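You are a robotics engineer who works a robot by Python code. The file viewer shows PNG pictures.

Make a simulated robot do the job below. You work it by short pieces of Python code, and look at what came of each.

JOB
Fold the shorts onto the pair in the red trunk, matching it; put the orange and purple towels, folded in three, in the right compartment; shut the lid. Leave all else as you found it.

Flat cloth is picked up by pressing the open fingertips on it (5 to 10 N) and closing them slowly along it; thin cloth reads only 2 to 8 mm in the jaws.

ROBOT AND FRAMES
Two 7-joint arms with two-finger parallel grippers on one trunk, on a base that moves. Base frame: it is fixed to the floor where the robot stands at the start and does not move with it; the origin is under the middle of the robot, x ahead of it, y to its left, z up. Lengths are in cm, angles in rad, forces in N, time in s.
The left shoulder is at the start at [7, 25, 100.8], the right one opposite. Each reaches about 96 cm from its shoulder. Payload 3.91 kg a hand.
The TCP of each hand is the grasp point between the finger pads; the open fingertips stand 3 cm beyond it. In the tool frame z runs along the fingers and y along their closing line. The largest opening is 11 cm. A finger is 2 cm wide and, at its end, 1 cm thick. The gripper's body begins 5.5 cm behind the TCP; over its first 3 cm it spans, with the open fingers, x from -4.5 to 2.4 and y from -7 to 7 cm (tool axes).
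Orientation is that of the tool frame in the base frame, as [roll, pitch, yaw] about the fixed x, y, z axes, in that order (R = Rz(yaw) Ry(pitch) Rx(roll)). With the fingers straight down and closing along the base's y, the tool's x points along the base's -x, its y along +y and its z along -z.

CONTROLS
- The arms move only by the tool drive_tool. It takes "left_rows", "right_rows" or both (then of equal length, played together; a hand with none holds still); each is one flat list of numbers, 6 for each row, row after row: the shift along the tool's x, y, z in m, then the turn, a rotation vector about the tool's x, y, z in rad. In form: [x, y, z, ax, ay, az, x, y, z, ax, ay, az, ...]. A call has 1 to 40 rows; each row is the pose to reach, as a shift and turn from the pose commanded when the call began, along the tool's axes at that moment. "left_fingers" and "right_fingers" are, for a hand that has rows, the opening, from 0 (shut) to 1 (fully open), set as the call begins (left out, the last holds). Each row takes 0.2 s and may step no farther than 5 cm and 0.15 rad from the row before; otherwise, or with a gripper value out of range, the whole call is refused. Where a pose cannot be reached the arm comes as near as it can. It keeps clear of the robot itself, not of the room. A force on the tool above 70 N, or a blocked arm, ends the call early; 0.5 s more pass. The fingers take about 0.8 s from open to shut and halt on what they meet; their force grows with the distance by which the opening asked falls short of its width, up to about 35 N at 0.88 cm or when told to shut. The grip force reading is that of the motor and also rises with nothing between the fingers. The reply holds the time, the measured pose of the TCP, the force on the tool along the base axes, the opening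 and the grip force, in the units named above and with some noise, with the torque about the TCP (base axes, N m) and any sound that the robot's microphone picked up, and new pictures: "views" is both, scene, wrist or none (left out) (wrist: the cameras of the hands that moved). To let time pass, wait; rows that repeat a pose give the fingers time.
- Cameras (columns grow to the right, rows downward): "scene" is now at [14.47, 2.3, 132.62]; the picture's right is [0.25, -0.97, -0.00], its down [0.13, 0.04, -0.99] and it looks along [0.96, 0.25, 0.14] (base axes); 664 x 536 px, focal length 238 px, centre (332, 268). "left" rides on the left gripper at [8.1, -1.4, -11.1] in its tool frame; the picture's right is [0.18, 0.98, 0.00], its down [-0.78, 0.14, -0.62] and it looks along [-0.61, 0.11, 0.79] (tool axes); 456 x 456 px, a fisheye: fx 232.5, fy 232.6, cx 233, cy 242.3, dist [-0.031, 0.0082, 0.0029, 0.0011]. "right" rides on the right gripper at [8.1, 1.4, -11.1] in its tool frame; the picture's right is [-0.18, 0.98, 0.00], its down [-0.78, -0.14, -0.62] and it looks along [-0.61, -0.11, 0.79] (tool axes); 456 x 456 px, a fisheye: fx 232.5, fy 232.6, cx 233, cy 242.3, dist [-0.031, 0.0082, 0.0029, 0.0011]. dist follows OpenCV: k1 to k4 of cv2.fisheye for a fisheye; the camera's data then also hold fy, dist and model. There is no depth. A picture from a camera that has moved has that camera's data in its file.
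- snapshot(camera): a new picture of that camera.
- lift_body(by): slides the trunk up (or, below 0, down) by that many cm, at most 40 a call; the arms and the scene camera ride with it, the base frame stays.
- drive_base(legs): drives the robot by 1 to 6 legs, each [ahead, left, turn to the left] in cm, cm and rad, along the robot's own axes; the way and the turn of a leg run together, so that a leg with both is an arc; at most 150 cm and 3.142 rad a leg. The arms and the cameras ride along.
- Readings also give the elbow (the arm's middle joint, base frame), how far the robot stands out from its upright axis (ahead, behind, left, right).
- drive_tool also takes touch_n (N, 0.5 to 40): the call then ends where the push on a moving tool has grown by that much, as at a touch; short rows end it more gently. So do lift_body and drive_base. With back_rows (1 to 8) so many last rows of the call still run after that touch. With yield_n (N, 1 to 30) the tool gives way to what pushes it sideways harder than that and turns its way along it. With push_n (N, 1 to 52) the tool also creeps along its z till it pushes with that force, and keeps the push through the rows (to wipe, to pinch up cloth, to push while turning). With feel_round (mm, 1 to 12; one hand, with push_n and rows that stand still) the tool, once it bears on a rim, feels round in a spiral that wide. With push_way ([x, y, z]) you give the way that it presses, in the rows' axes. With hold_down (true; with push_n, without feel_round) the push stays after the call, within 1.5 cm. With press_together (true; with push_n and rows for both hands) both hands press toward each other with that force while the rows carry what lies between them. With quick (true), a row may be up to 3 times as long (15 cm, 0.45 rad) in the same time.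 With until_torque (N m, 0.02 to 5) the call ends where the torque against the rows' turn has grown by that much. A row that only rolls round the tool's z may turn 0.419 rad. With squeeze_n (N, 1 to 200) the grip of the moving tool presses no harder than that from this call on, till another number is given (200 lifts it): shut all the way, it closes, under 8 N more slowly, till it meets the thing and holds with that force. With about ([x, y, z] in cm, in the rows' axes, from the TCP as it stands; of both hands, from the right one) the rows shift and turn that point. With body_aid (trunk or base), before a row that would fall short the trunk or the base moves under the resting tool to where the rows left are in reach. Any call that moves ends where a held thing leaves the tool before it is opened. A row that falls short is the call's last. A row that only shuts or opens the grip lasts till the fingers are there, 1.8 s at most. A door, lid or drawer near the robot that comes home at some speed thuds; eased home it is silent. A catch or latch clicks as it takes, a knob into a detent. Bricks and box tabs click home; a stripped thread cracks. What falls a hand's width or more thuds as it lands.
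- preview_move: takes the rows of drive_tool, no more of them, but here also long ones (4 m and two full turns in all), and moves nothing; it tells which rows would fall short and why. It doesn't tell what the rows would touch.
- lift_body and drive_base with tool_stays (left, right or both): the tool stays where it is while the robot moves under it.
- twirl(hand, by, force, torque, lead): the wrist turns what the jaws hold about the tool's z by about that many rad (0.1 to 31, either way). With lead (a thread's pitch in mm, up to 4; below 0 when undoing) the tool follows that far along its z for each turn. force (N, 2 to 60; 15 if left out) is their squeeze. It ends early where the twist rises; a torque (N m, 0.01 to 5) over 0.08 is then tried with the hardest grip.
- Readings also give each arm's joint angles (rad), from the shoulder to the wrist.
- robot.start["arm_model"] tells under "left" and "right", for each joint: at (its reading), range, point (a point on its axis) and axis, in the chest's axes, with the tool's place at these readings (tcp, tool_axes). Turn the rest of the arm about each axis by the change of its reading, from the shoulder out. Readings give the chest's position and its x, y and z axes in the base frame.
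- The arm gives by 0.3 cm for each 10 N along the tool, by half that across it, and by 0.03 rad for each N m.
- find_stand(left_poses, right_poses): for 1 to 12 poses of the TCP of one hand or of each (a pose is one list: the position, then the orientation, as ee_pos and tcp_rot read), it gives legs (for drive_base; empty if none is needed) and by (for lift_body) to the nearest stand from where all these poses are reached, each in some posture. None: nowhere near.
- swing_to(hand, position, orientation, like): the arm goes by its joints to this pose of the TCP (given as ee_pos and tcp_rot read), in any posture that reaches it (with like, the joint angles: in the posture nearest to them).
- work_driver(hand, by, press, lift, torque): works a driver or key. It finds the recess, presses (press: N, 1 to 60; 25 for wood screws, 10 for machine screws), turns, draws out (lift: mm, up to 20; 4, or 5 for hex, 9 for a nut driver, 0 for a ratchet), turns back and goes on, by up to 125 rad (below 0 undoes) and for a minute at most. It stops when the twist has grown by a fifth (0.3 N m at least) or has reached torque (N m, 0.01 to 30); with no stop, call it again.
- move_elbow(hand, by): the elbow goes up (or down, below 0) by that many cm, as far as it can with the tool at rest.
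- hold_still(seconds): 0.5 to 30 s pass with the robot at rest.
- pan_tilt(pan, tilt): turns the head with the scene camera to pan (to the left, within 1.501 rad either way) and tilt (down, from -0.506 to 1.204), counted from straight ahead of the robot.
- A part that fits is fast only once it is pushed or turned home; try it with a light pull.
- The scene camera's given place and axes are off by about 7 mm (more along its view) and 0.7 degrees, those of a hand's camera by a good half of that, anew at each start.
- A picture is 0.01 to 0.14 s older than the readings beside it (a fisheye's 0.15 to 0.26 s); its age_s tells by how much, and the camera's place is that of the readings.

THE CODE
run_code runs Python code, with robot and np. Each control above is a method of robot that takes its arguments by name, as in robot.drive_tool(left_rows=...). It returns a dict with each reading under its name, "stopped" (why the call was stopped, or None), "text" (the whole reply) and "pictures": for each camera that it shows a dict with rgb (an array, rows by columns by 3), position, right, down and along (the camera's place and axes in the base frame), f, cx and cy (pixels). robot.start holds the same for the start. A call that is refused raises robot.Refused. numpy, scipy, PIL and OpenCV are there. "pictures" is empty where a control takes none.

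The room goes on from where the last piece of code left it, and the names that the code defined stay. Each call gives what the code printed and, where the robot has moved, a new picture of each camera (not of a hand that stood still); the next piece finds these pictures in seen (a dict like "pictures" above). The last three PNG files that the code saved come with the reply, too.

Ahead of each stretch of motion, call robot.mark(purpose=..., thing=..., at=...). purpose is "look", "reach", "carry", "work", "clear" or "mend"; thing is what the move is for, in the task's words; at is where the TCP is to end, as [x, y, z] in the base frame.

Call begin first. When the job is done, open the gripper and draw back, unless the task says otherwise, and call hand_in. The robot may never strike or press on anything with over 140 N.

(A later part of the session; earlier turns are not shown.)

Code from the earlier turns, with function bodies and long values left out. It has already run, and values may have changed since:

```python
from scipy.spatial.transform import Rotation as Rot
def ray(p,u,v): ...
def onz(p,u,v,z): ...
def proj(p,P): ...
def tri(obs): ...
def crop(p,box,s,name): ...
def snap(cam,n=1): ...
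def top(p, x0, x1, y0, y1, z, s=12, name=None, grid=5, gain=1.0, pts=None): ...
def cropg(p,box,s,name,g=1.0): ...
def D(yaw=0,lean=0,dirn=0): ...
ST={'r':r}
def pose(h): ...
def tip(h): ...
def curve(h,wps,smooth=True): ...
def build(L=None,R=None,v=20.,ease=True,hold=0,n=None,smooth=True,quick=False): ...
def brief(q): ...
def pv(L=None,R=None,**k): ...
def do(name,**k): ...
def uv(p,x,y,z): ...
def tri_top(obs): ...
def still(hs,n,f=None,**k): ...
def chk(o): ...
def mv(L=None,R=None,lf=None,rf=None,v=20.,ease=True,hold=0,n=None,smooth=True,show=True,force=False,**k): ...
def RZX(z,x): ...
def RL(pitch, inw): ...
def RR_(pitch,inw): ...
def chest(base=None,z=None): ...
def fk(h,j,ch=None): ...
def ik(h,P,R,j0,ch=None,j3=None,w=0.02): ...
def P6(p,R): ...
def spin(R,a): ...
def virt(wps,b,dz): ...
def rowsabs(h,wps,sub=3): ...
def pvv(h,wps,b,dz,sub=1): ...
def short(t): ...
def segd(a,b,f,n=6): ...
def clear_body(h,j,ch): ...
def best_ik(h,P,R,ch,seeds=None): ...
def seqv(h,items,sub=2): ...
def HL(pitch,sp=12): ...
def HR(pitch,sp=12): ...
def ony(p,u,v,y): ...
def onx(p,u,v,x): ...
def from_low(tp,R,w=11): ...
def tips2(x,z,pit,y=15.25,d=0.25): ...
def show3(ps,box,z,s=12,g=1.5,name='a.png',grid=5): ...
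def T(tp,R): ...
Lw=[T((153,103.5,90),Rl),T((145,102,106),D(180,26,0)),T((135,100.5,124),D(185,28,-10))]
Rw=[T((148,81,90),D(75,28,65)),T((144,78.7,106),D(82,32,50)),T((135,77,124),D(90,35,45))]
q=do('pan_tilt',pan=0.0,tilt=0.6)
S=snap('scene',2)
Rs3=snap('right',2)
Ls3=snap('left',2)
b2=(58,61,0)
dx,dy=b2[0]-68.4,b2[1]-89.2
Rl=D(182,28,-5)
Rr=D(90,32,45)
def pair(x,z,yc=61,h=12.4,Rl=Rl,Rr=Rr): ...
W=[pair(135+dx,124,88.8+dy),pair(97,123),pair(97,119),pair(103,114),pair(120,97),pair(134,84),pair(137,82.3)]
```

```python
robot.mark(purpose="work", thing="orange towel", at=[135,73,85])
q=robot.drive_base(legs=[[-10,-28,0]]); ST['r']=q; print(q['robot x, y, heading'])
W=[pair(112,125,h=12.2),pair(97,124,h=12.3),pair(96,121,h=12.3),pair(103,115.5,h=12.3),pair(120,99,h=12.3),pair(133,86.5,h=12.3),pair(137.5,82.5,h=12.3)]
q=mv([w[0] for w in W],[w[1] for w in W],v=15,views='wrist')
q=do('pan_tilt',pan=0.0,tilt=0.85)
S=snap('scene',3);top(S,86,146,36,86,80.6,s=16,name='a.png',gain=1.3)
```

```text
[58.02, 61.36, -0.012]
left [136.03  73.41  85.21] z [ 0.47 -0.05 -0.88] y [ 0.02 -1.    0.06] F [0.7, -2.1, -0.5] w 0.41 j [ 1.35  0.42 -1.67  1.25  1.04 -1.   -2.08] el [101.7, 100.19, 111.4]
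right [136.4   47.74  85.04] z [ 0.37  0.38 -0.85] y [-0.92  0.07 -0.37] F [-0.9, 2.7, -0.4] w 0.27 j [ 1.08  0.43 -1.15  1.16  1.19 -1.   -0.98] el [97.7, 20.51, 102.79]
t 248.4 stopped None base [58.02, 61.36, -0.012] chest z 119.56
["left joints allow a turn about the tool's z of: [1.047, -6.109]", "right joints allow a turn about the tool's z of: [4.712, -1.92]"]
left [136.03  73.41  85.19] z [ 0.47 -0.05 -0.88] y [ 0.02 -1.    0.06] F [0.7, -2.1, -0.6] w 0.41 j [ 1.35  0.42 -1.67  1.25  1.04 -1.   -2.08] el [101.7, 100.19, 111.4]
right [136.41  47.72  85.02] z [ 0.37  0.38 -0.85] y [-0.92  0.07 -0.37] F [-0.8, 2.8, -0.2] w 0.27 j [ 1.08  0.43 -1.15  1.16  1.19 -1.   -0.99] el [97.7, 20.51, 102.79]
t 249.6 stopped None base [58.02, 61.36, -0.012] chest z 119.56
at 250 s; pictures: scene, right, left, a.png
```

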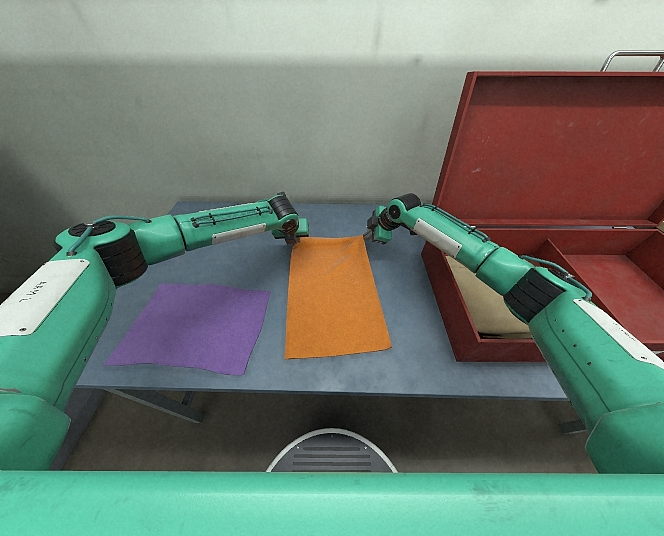

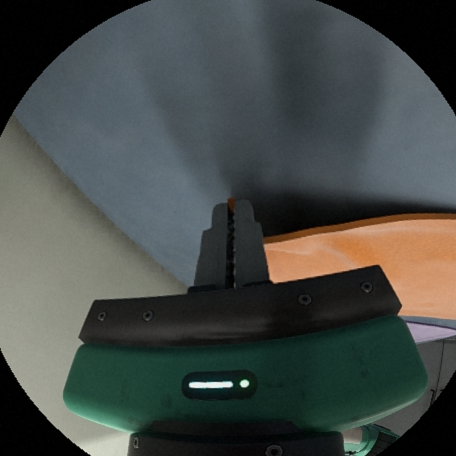

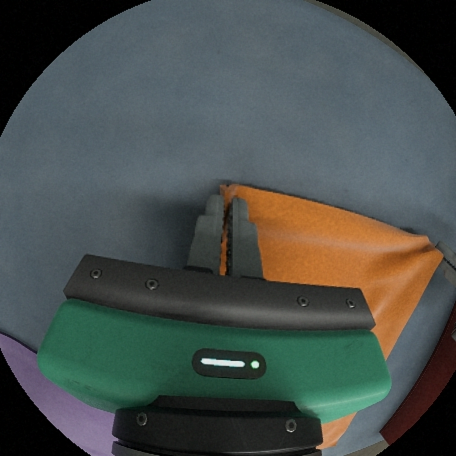

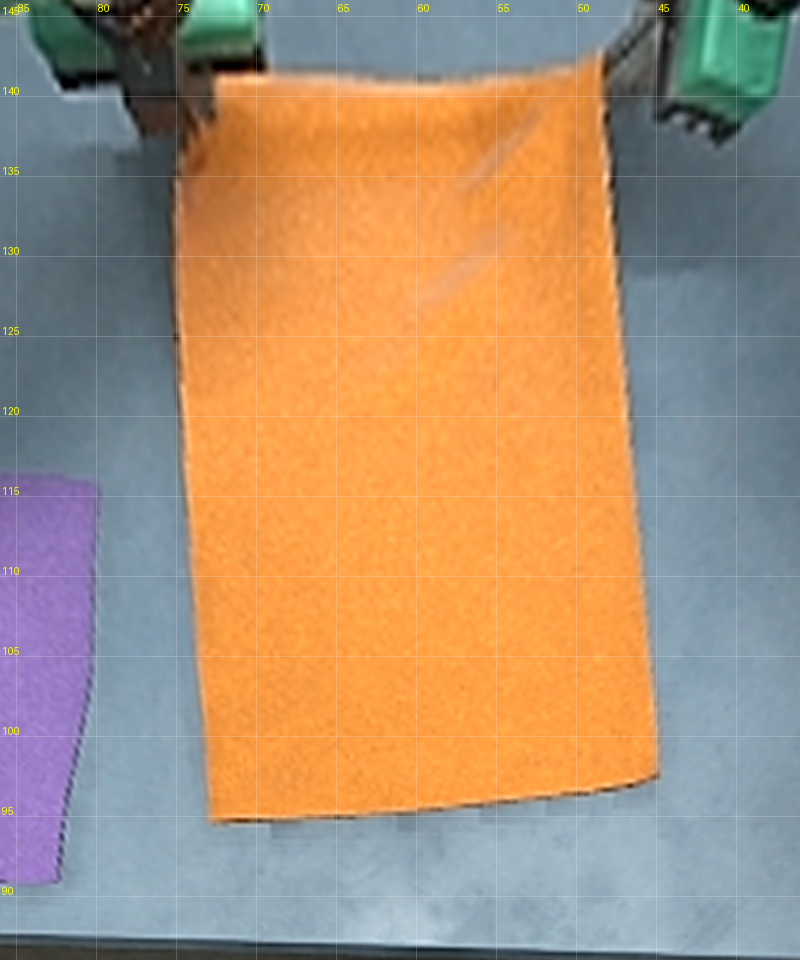

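```python
robot.mark(purpose="clear", thing="orange towel", at=[110,71,90])
pl,Rl=pose('left');pr,Rr=pose('right')
q=mv([(pl+[0,0,-0.3],Rl)],[(pr+[0,0,-0.3],Rr)],lf=0.22,rf=0.25,n=3,ease=False,show=False)
robot.mark(purpose="reach", thing="orange towel", at=[109,71,83.5])
Lw=[(pl+[-0.8,0.6,4],Rl),T((124,72.5,91),D(225,12,0)),T((109,71.3,88),D(274.5))]
Rw=[(pr+[-0.8,-2,3.5],Rr),T((125,48,91),D(92,14,45)),T((110.8,48.8,88),D(94.5))]
q=mv(Lw,Rw,v=18,views='wrist')
S=snap('scene',3);Ls3=snap('left',3);Rs3=snap('right',3)
show3([S,Ls3,Rs3],(90,145,40,82),80.5,s=12,g=1.3)
```

```text
left [109.05  71.44  90.97] z [ 0.   -0.01 -1.  ] y [1.   0.08 0.  ] F [0.2, -0.6, 0.0] w 2.41 j [ 1.3   0.62 -1.5   1.95  1.33 -1.56 -0.16] el [97.99, 107.08, 110.69]
right [110.8   48.9   91.01] z [ 0.01  0.01 -1.  ] y [-1.   -0.07 -0.01] F [-0.6, 0.1, -0.3] w 2.75 j [ 1.16  0.6  -1.31  1.9   1.25 -1.68 -0.42] el [96.09, 14.81, 106.41]
t 255.3 stopped None base [58.02, 61.36, -0.012] chest z 119.5
["left joints allow a turn about the tool's z of: [2.793, -3.316]", "right joints allow a turn about the tool's z of: [3.491, -2.618]"]
at 255 s; pictures: scene, right, left, a.png
```

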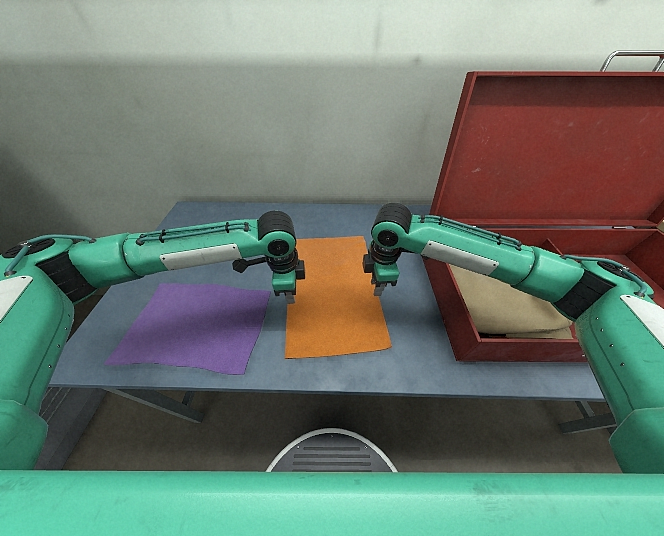

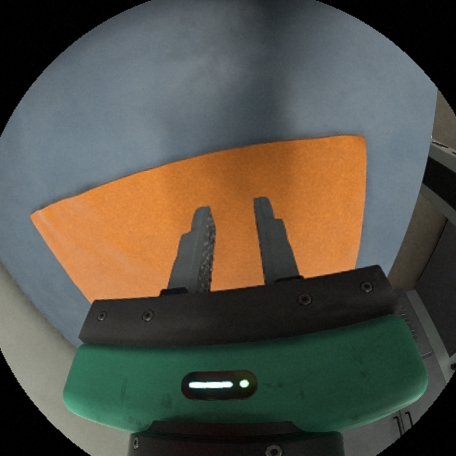

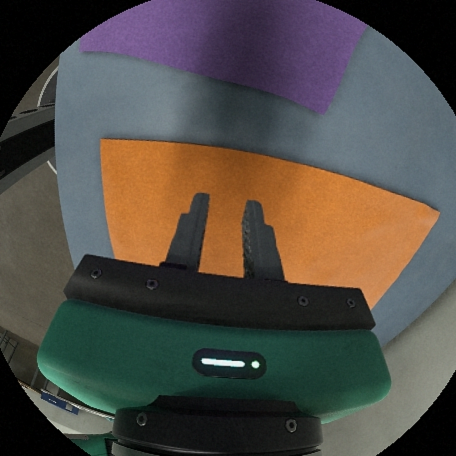

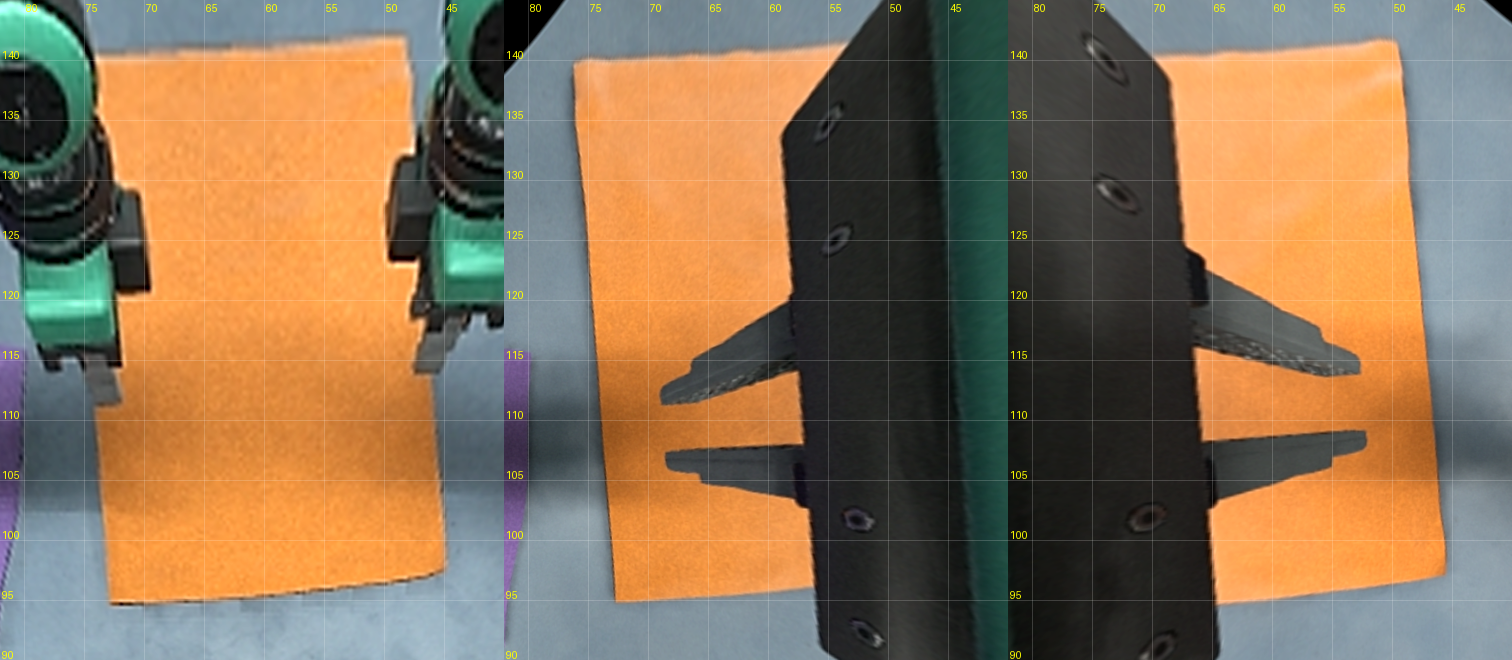

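```python
Rl,Rr=D(274.7),D(94.7)
q=mv([T((109.15,71.5,81.1),Rl)],[T((111.4,49.4,81.0),Rr)],lf=0.3,rf=0.3,v=10,show=False)
q=still(['left','right'],5,None,push_n=7); brief(q)
```

```text
left [109.14  71.46  83.55] z [ 0.  0. -1.] y [1.   0.08 0.  ] F [0.4, 0.6, 7.1] w 3.3 j [ 1.2   0.59 -1.56  1.87  1.21 -1.47 -0.18] el [97.29, 106.4, 107.1]
right [111.39  49.41  83.22] z [ 0. -0. -1.] y [-1.   -0.08 -0.  ] F [-0.3, -1.3, 8.9] w 3.26 j [ 1.08  0.56 -1.4   1.79  1.14 -1.57 -0.47] el [95.5, 15.89, 103.42]
t 259.0 stopped None base [58.02, 61.36, -0.012] chest z 119.57
["left joints allow a turn about the tool's z of: [2.793, -3.491]", "right joints allow a turn about the tool's z of: [3.84, -2.618]"]
at 259 s; pictures: scene, right, left
```

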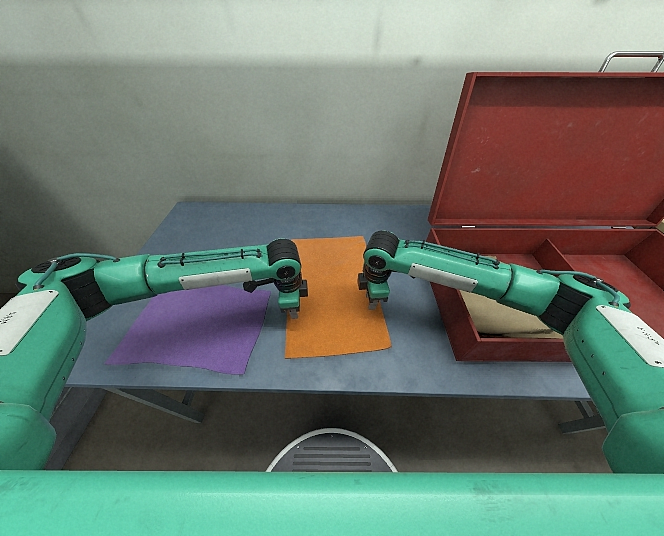

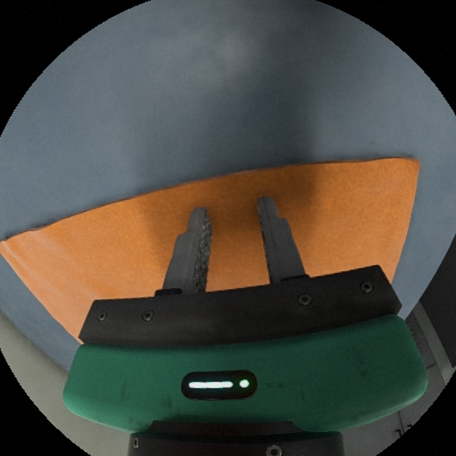

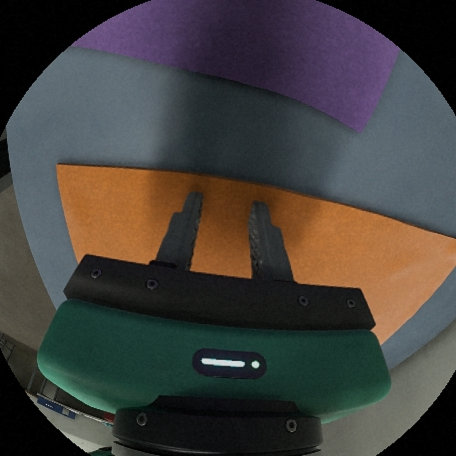

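```python
q=still(['left','right'],7,0.0,push_n=7,squeeze_n=7,views='wrist'); brief(q); print(q['left_finger_force'],q['right_finger_force'])
```

```text
left [109.17  71.43  83.56] z [ 0.  0. -1.] y [1.   0.09 0.  ] F [0.2, -1.6, 7.3] w 0.48 j [ 1.2   0.59 -1.56  1.87  1.21 -1.48 -0.18] el [97.32, 106.3, 107.09]
right [111.49  49.46  83.29] z [-0.01 -0.   -1.  ] y [-1.   -0.09  0.01] F [-1.1, 1.5, 8.5] w 0.82 j [ 1.08  0.56 -1.39  1.79  1.15 -1.57 -0.47] el [95.52, 16.0, 103.41]
t 262.6 stopped None base [58.02, 61.36, -0.012] chest z 119.54
["left joints allow a turn about the tool's z of: [2.793, -3.491]", "right joints allow a turn about the tool's z of: [3.84, -2.618]"]
8.3 8.4
at 263 s; pictures: scene, right, left
```

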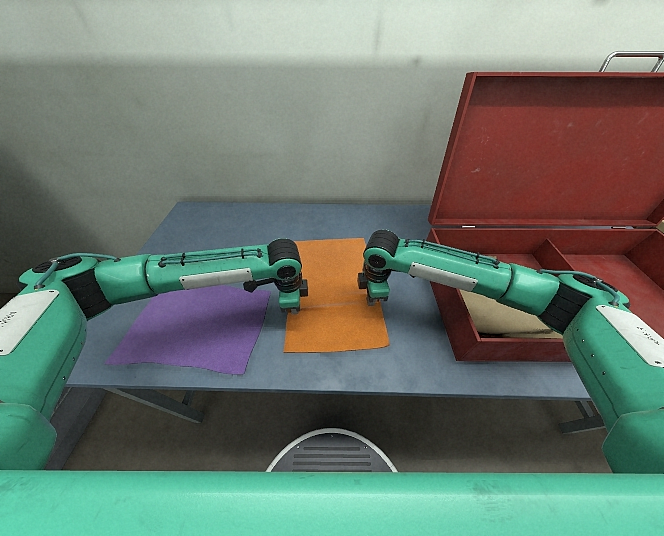

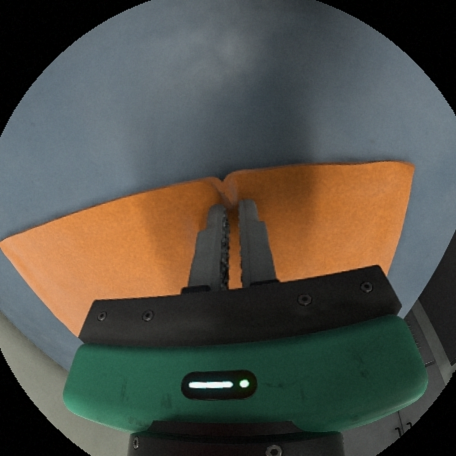

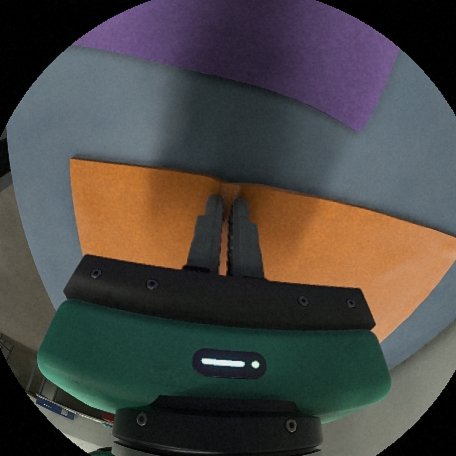

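```python
q=still(['left','right'],2,0.0,squeeze_n=200)
print(q['left_gripper_width'],q['right_gripper_width'])
robot.mark(purpose="carry", thing="orange towel", at=[115,-15,85])
def pr2(x,yc,z,pit=0,h=11.1,rot=0,sp=0):
    a=np.radians(rot); u=np.array([-np.sin(a),np.cos(a),0])*h; Z=Rot.from_euler('z',a).as_matrix()
    return T(np.array([x,yc,z])+u,Z@HL(pit,sp)),T(np.array([x,yc,z])-u,Z@HR(pit,sp))
def mv2(W,**k): return mv([w[0] for w in W],[w[1] for w in W],**k)
q=mv2([pr2(110.5,60.5,88,0,rot=5.5),pr2(113,60.5,103,8,rot=4),pr2(117,61,116,15,rot=1),pr2(114,61,126,22,rot=-1)],v=16,views='wrist')
S=snap('scene',1);cropg(S,(240,90,430,310),4,'a.png',1.3)
```

```text
0.37 0.82
left [113.29  72.17 128.42] z [ 0.37 -0.01 -0.93] y [ 0.93 -0.02  0.37] F [0.7, -0.4, -0.6] w 0.37 j [ 2.    0.59 -1.38  1.82  1.67 -1.76 -0.33] el [96.51, 106.2, 134.31]
right [112.45  49.82 128.45] z [ 0.37 -0.01 -0.93] y [-0.93  0.02 -0.37] F [-0.7, 0.9, -0.6] w 0.24 j [ 2.    0.56 -1.37  1.83  1.67 -1.78 -0.28] el [96.1, 15.91, 134.6]
t 267.6 stopped None base [58.02, 61.36, -0.012] chest z 119.6
["left joints allow a turn about the tool's z of: [2.618, -3.316]", "right joints allow a turn about the tool's z of: [3.316, -2.618]"]
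at 268 s; pictures: scene, right, left, a.png
```

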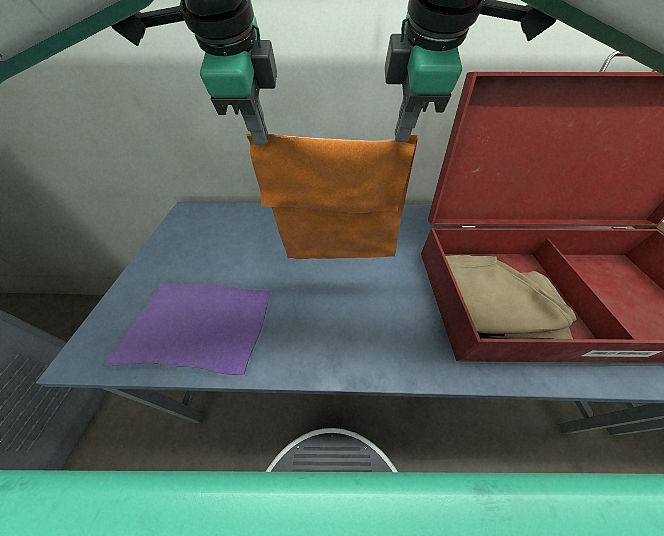

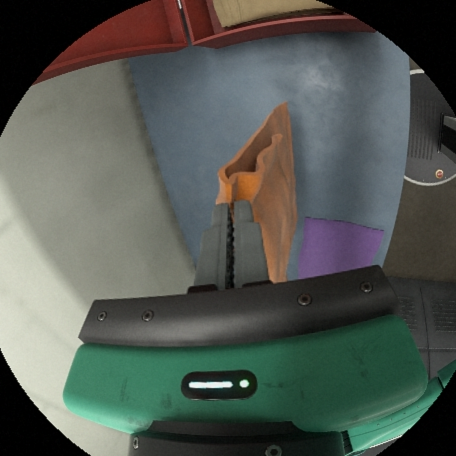

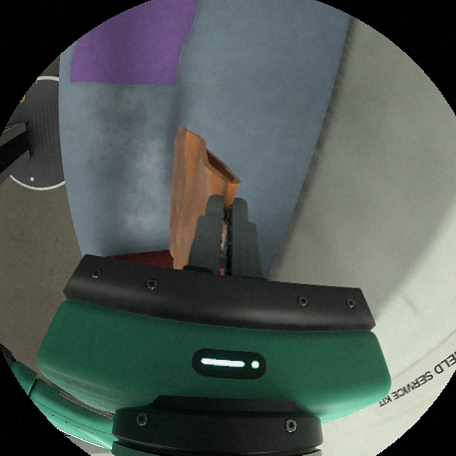

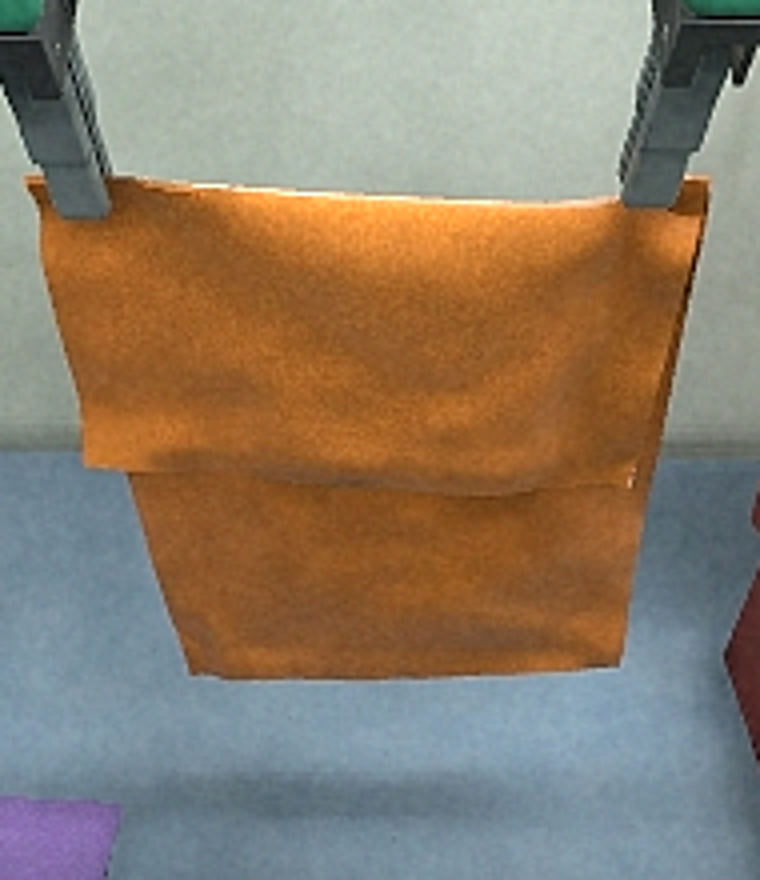

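```python
tl,tr=tip('left'),tip('right');print(tl,tr)
for n,(a,b,x) in dict(flapL=(85,467,113.3),flapM=(450,492,113),flapR=(630,486,112.8),botL=(190,675,114.4),botM=(400,680,114),botR=(622,666,113.6),topL=(28,177,114),topR=(708,177,113.5),tipL=(85,215,113.3),tipR=(650,207,112.5)).items(): print(n,onx(S,240+a/4,90+b/4,x))
q=do('drive_base',legs=[[3,-86,0]])
S=snap('scene',3);Ls3=snap('left',3);Rs3=snap('right',3)
show3([S,Ls3,Rs3],(88,138,-50,-4),80.8,s=11,g=1.5)
```

```text
[114.4   72.14 125.63] [113.56  49.8  125.66]
flapL [113.3   75.01 113.58]
flapM [113.    56.33 112.17]
flapR [112.8   47.1  112.64]
botL [114.4   72.13  96.97]
botM [114.    58.51  96.82]
botR [113.6   44.5   98.44]
topL [114.    74.46 126.99]
topR [113.5   46.81 127.1 ]
tipL [113.3   72.28 125.78]
tipR [112.5   49.19 126.34]
left [115.76 -13.23 128.47] z [ 0.37 -0.01 -0.93] y [ 0.93 -0.01  0.37] F [0.6, -1.0, -0.7] w 0.37 j [ 2.    0.59 -1.38  1.82  1.67 -1.77 -0.33] el [98.71, 20.6, 134.31]
right [114.99 -35.62 128.45] z [ 0.37 -0.   -0.93] y [-0.93  0.01 -0.37] F [-0.8, 0.9, -0.7] w 0.24 j [ 2.    0.56 -1.37  1.84  1.67 -1.77 -0.28] el [98.79, -69.8, 134.58]
t 274.8 stopped None base [60.63, -24.69, -0.002] chest z 119.59
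at 276 s; pictures: scene, right, left, a.png
```

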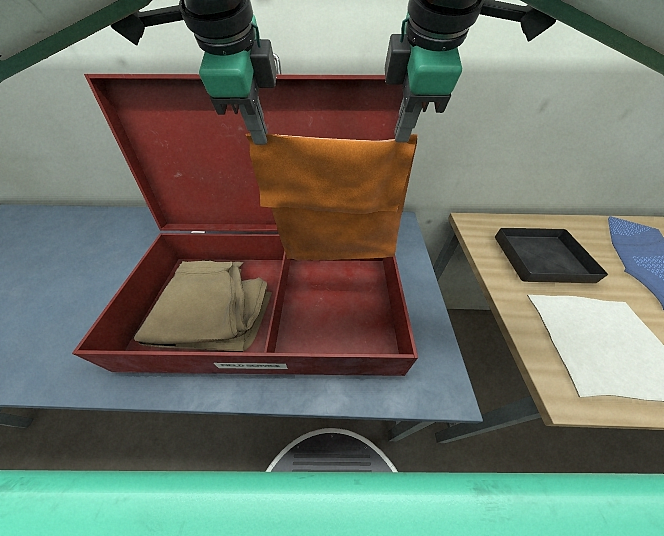

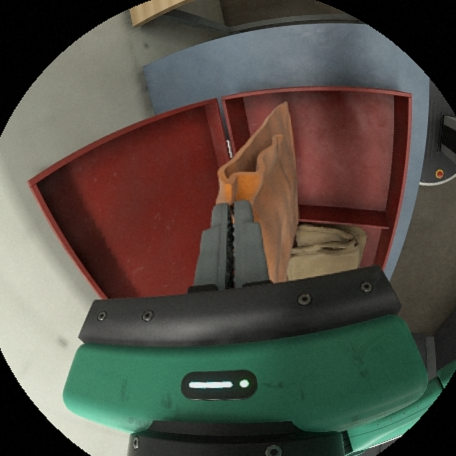

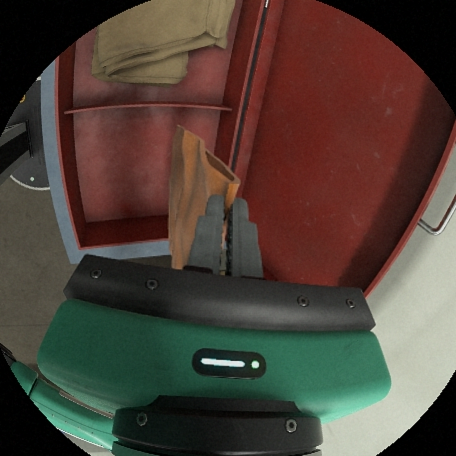

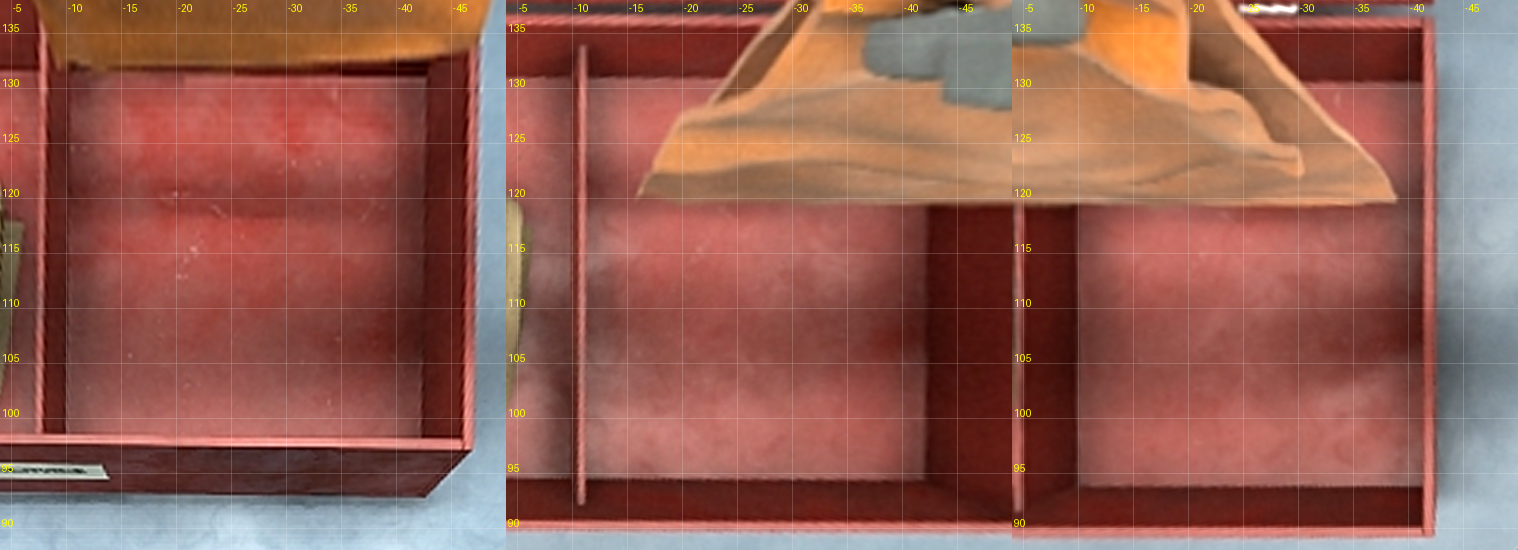

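```python
def pr3(x,yc,z,pit,dxr=0,dzr=0,h=11.1):
    return T((x,yc+h,z),HL(pit,0)),T((x+dxr,yc-h,z+dzr),HR(pit,0))
yc=-25.9
W=[pr3(113.2,yc,116,18,0,-1.0),pr3(113,yc,110.6,15,0,-1.2),pr3(116.5,yc,107.6,12,0,-1.2),pr3(122.5,yc,101.6,10,0,-1.2),pr3(127.6,yc,96,10,0,-1.0)]
q=mv2(W,v=10,views='wrist')
Ls3=snap('left',3);Rs3=snap('right',3);S=snap('scene',3)
show3([S,Ls3,Rs3],(100,138,-50,-4),81,s=11,g=1.5)
cropg({'rgb':np.hstack([Ls3['rgb'][60:280,100:360],Rs3['rgb'][60:280,100:360]])},(0,0,520,220),3,'b.png',1.5)
```

```text
left [127.05 -14.89  98.94] z [ 0.17  0.   -0.98] y [ 0.98 -0.    0.17] F [0.3, -1.0, -0.2] w 0.37 j [ 1.58  0.48 -1.63  1.56  1.42 -1.44 -0.48] el [104.01, 16.69, 119.89]
right [127.22 -37.07  97.92] z [ 0.18  0.   -0.98] y [-0.98  0.   -0.18] F [-0.6, 0.8, -0.3] w 0.24 j [ 1.55  0.52 -1.61  1.57  1.4  -1.43 -0.51] el [103.09, -68.1, 118.99]
t 281.5 stopped None base [60.63, -24.69, -0.002] chest z 119.7
["left joints allow a turn about the tool's z of: [2.443, -3.491]", "right joints allow a turn about the tool's z of: [3.491, -2.443]"]
at 282 s; pictures: scene, right, left, a.png, b.png
```

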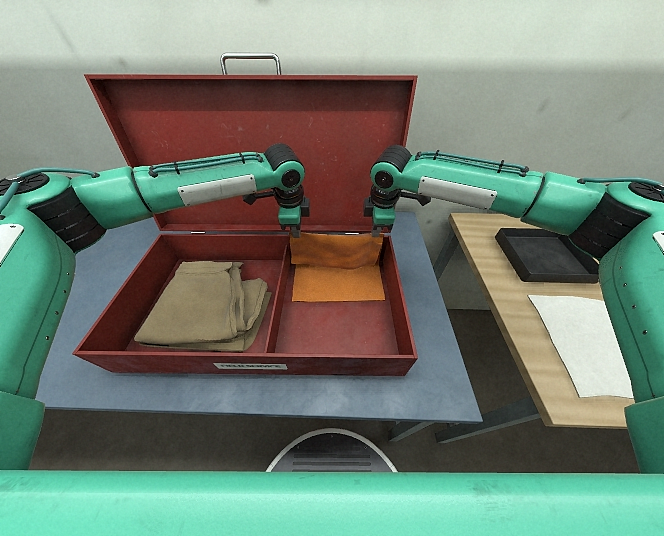

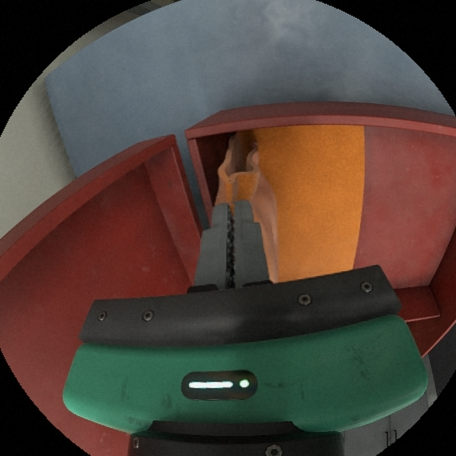

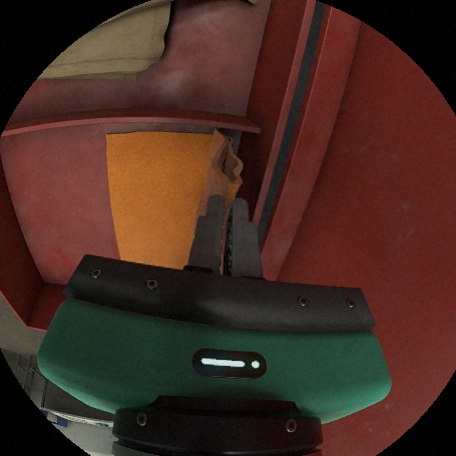

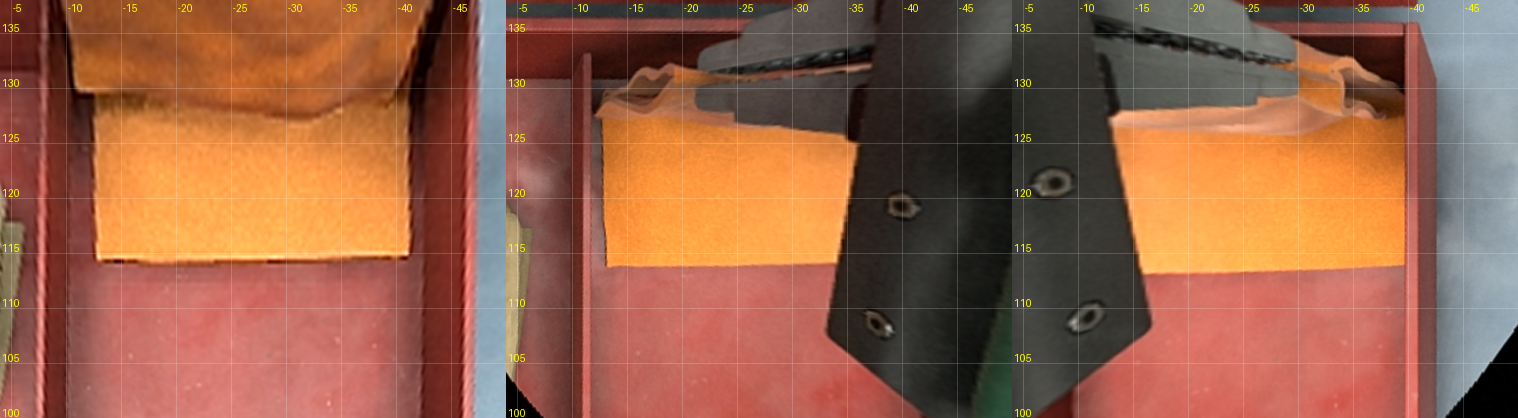

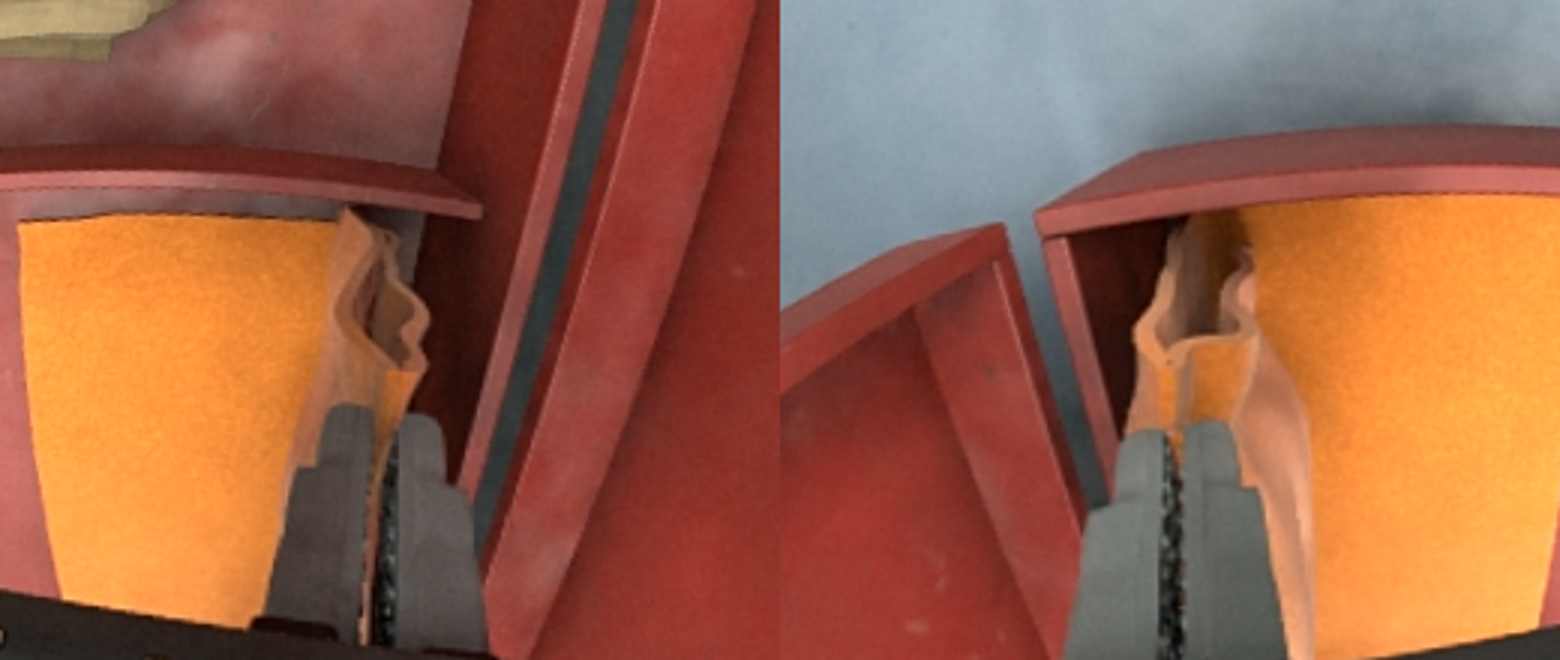

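```python
robot.mark(purpose="work", thing="orange towel", at=[114,-15,85.5])
W=[pr3(127.9,yc,94.2,10,0,-0.7),pr3(124.5,yc-0.1,92.8,14,0.2,-0.6),pr3(119.5,yc-0.3,89.2,22,0.5,-0.4),pr3(116.5,yc-0.4,85.5,28,0.7,-0.2)]
q=mv2(W,v=7,views='wrist')
Ls3=snap('left',3);Rs3=snap('right',3);S=snap('scene',3)
show3([S,Ls3],(100,138,-50,-4),81.5,s=14,g=1.5)
```

```text
left [115.07 -15.22  88.15] z [ 0.47 -0.   -0.88] y [0.88 0.   0.47] F [0.8, -0.1, -0.4] w 0.37 j [ 1.4   0.59 -1.8   2.04  0.79 -1.35  0.04] el [101.39, 20.7, 113.59]
right [115.78 -37.39  88.  ] z [ 0.47  0.   -0.88] y [-0.88  0.   -0.47] F [-0.9, 0.8, -0.3] w 0.24 j [ 1.39  0.66 -1.77  2.05  0.79 -1.32 -0.02] el [99.61, -72.91, 113.29]
t 285.6 stopped None base [60.63, -24.69, -0.002] chest z 119.71
["left joints allow a turn about the tool's z of: [3.491, -4.363]", "right joints allow a turn about the tool's z of: [4.363, -3.491]"]
at 286 s; pictures: scene, right, left, a.png
```

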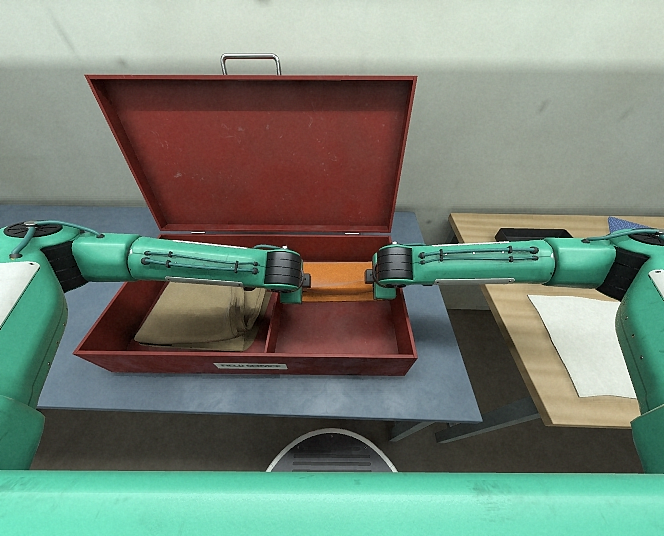

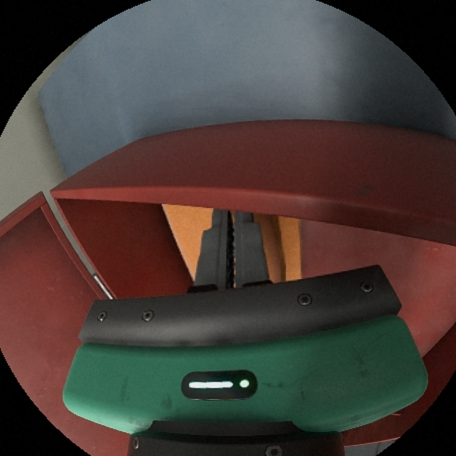

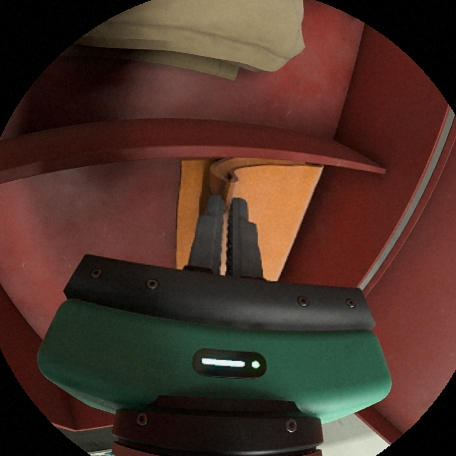

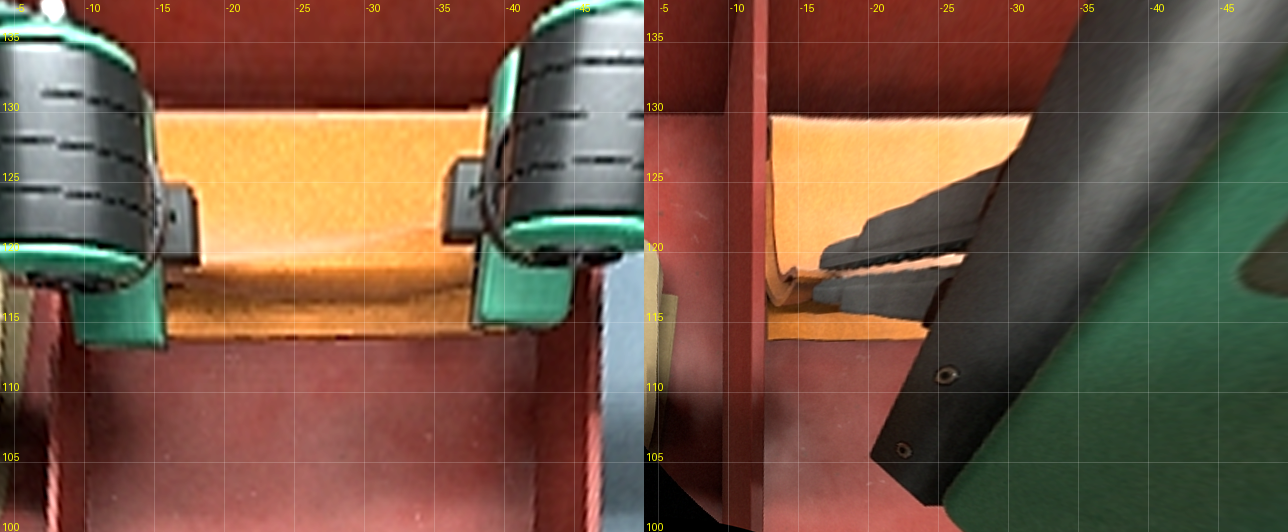

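```python
q=mv2([pr3(114.8,yc-0.4,83.0,30,0.6,0)],v=4,touch_n=6)
robot.mark(purpose="clear", thing="orange towel", at=[108,-14,104])
q=mv2([pr3(114.7,yc-0.4,83.5,30,0.6,0)],lf=0.2,rf=0.2,n=3,ease=False,show=False)
q=mv2([pr3(113,yc-0.4,86.5,28,0.6,0),pr3(111,yc,94,20,0.3,0),pr3(110,yc+1,102,12,0,0,h=12)],v=14,views='wrist')
Ls3=snap('left',3);Rs3=snap('right',3);S=snap('scene',3)
show3([S,Ls3,Rs3],(100,138,-50,-4),81.5,s=11,g=1.5)
cropg({'rgb':np.hstack([Ls3['rgb'][60:280,180:400],Rs3['rgb'][60:280,60:280]])},(0,0,440,220),3,'b.png',1.5)
```

```text
left [113.28 -15.17  85.6 ] z [ 0.5  -0.   -0.87] y [ 0.87 -0.    0.5 ] F [1.3, -0.8, 0.1] w 0.37 j [ 1.36  0.59 -1.85  2.08  0.68 -1.35  0.12] el [101.21, 20.5, 112.11]
right [113.92 -37.44  85.59] z [ 0.5   0.   -0.86] y [-0.86 -0.   -0.5 ] F [-0.6, 1.0, 0.0] w 0.24 j [ 1.34  0.66 -1.82  2.08  0.67 -1.32  0.05] el [99.2, -72.9, 111.79]
t 287.6 stopped None base [60.63, -24.69, -0.002] chest z 119.67
["left joints allow a turn about the tool's z of: [3.665, -4.363]", "right joints allow a turn about the tool's z of: [4.363, -3.665]"]
left [109.4  -12.96 104.91] z [ 0.21  0.   -0.98] y [0.98 0.   0.21] F [0.4, -0.4, -0.3] w 2.18 j [ 1.66  0.68 -1.54  2.16  1.46 -1.58 -0.09] el [99.81, 23.69, 122.4]
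right [109.5  -36.86 104.91] z [ 0.2  -0.   -0.98] y [-0.98  0.   -0.2 ] F [-0.5, -0.3, -0.5] w 2.24 j [ 1.65  0.68 -1.53  2.15  1.46 -1.59 -0.1 ] el [99.7, -73.5, 122.09]
t 291.4 stopped None base [60.63, -24.69, -0.002] chest z 119.55
["left joints allow a turn about the tool's z of: [2.793, -3.142]", "right joints allow a turn about the tool's z of: [3.142, -2.793]"]
at 291 s; pictures: scene, right, left, a.png, b.png
```

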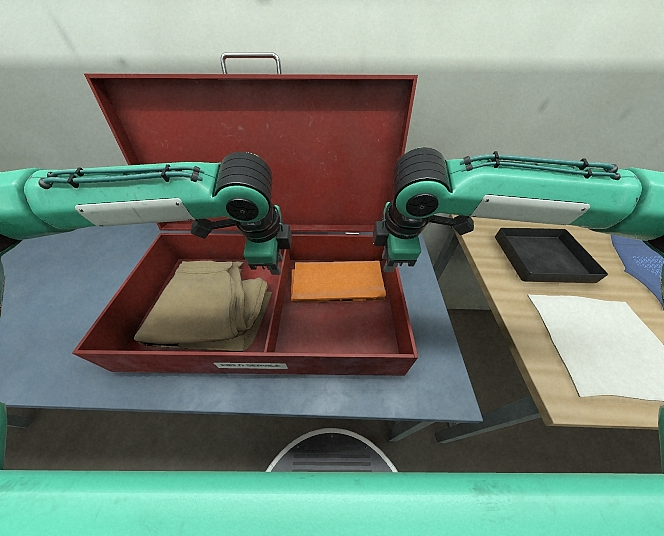

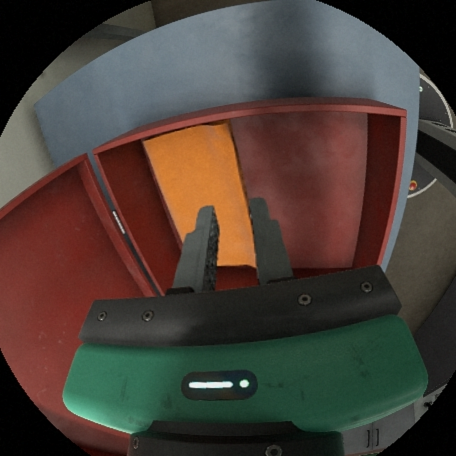

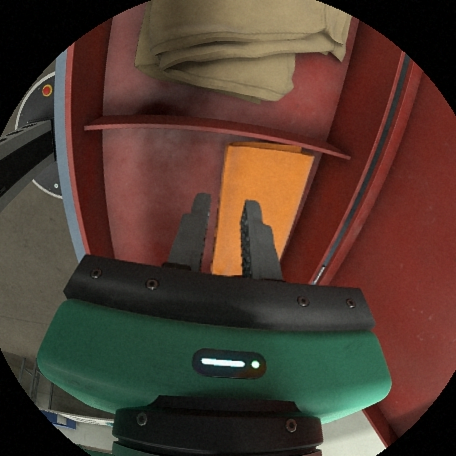

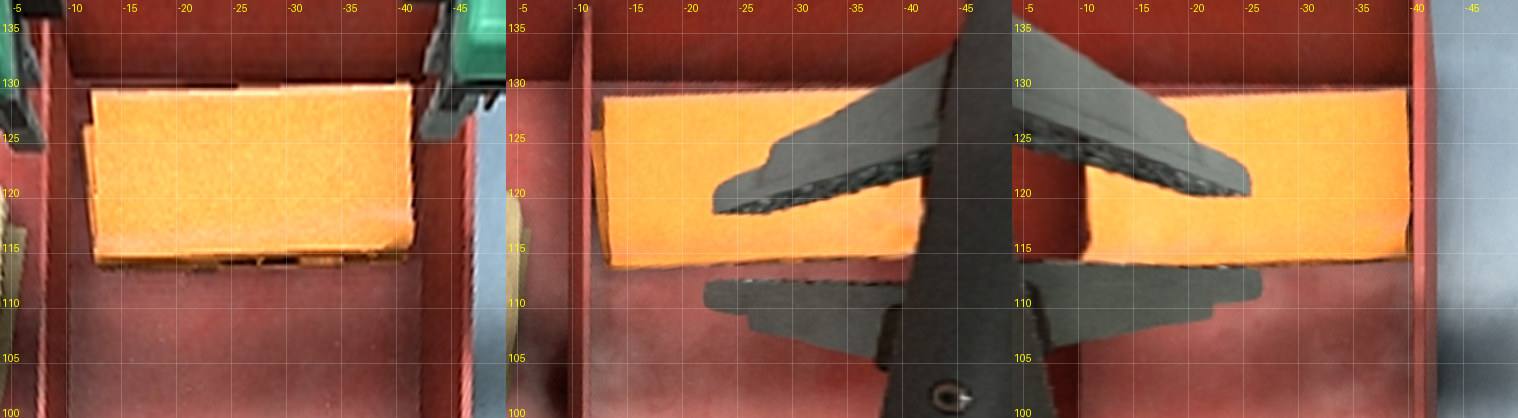

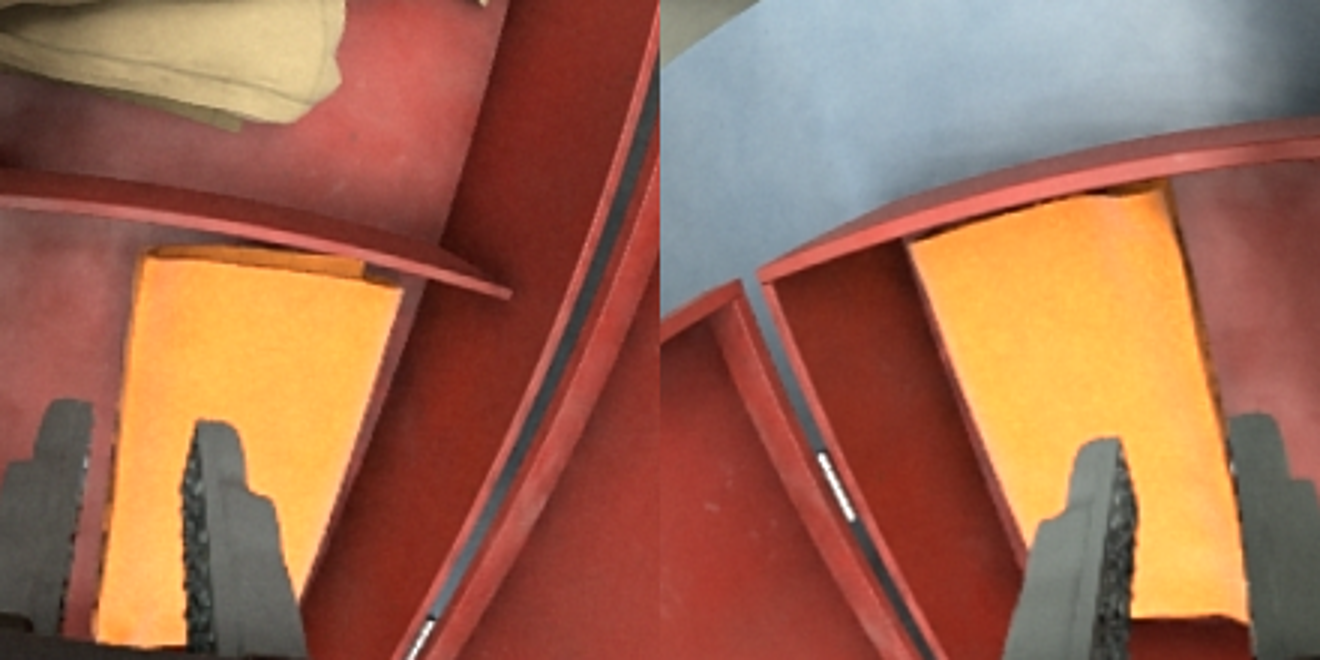

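```python
robot.mark(purpose="reach", thing="purple towel", at=[95,106,83.5])
q=do('drive_base',legs=[[-3,117,0]])
S=snap('scene',4)
top(S,84,126,74,126,80.5,s=18,name='a.png',gain=1.3,grid=2)
```

```text
left [106.17 104.19 104.9 ] z [ 0.21  0.   -0.98] y [0.98 0.01 0.21] F [0.5, 0.2, -0.1] w 2.18 j [ 1.66  0.68 -1.54  2.16  1.46 -1.58 -0.09] el [96.21, 140.71, 122.38]
right [106.41  80.28 104.91] z [ 0.2   0.   -0.98] y [-0.98 -0.01 -0.2 ] F [-0.6, 0.2, -0.4] w 2.24 j [ 1.65  0.68 -1.53  2.15  1.46 -1.59 -0.1 ] el [97.01, 43.53, 122.11]
t 297.2 stopped None base [57.28, 91.59, 0.007] chest z 119.54
at 297 s; pictures: scene, right, left, a.png
```

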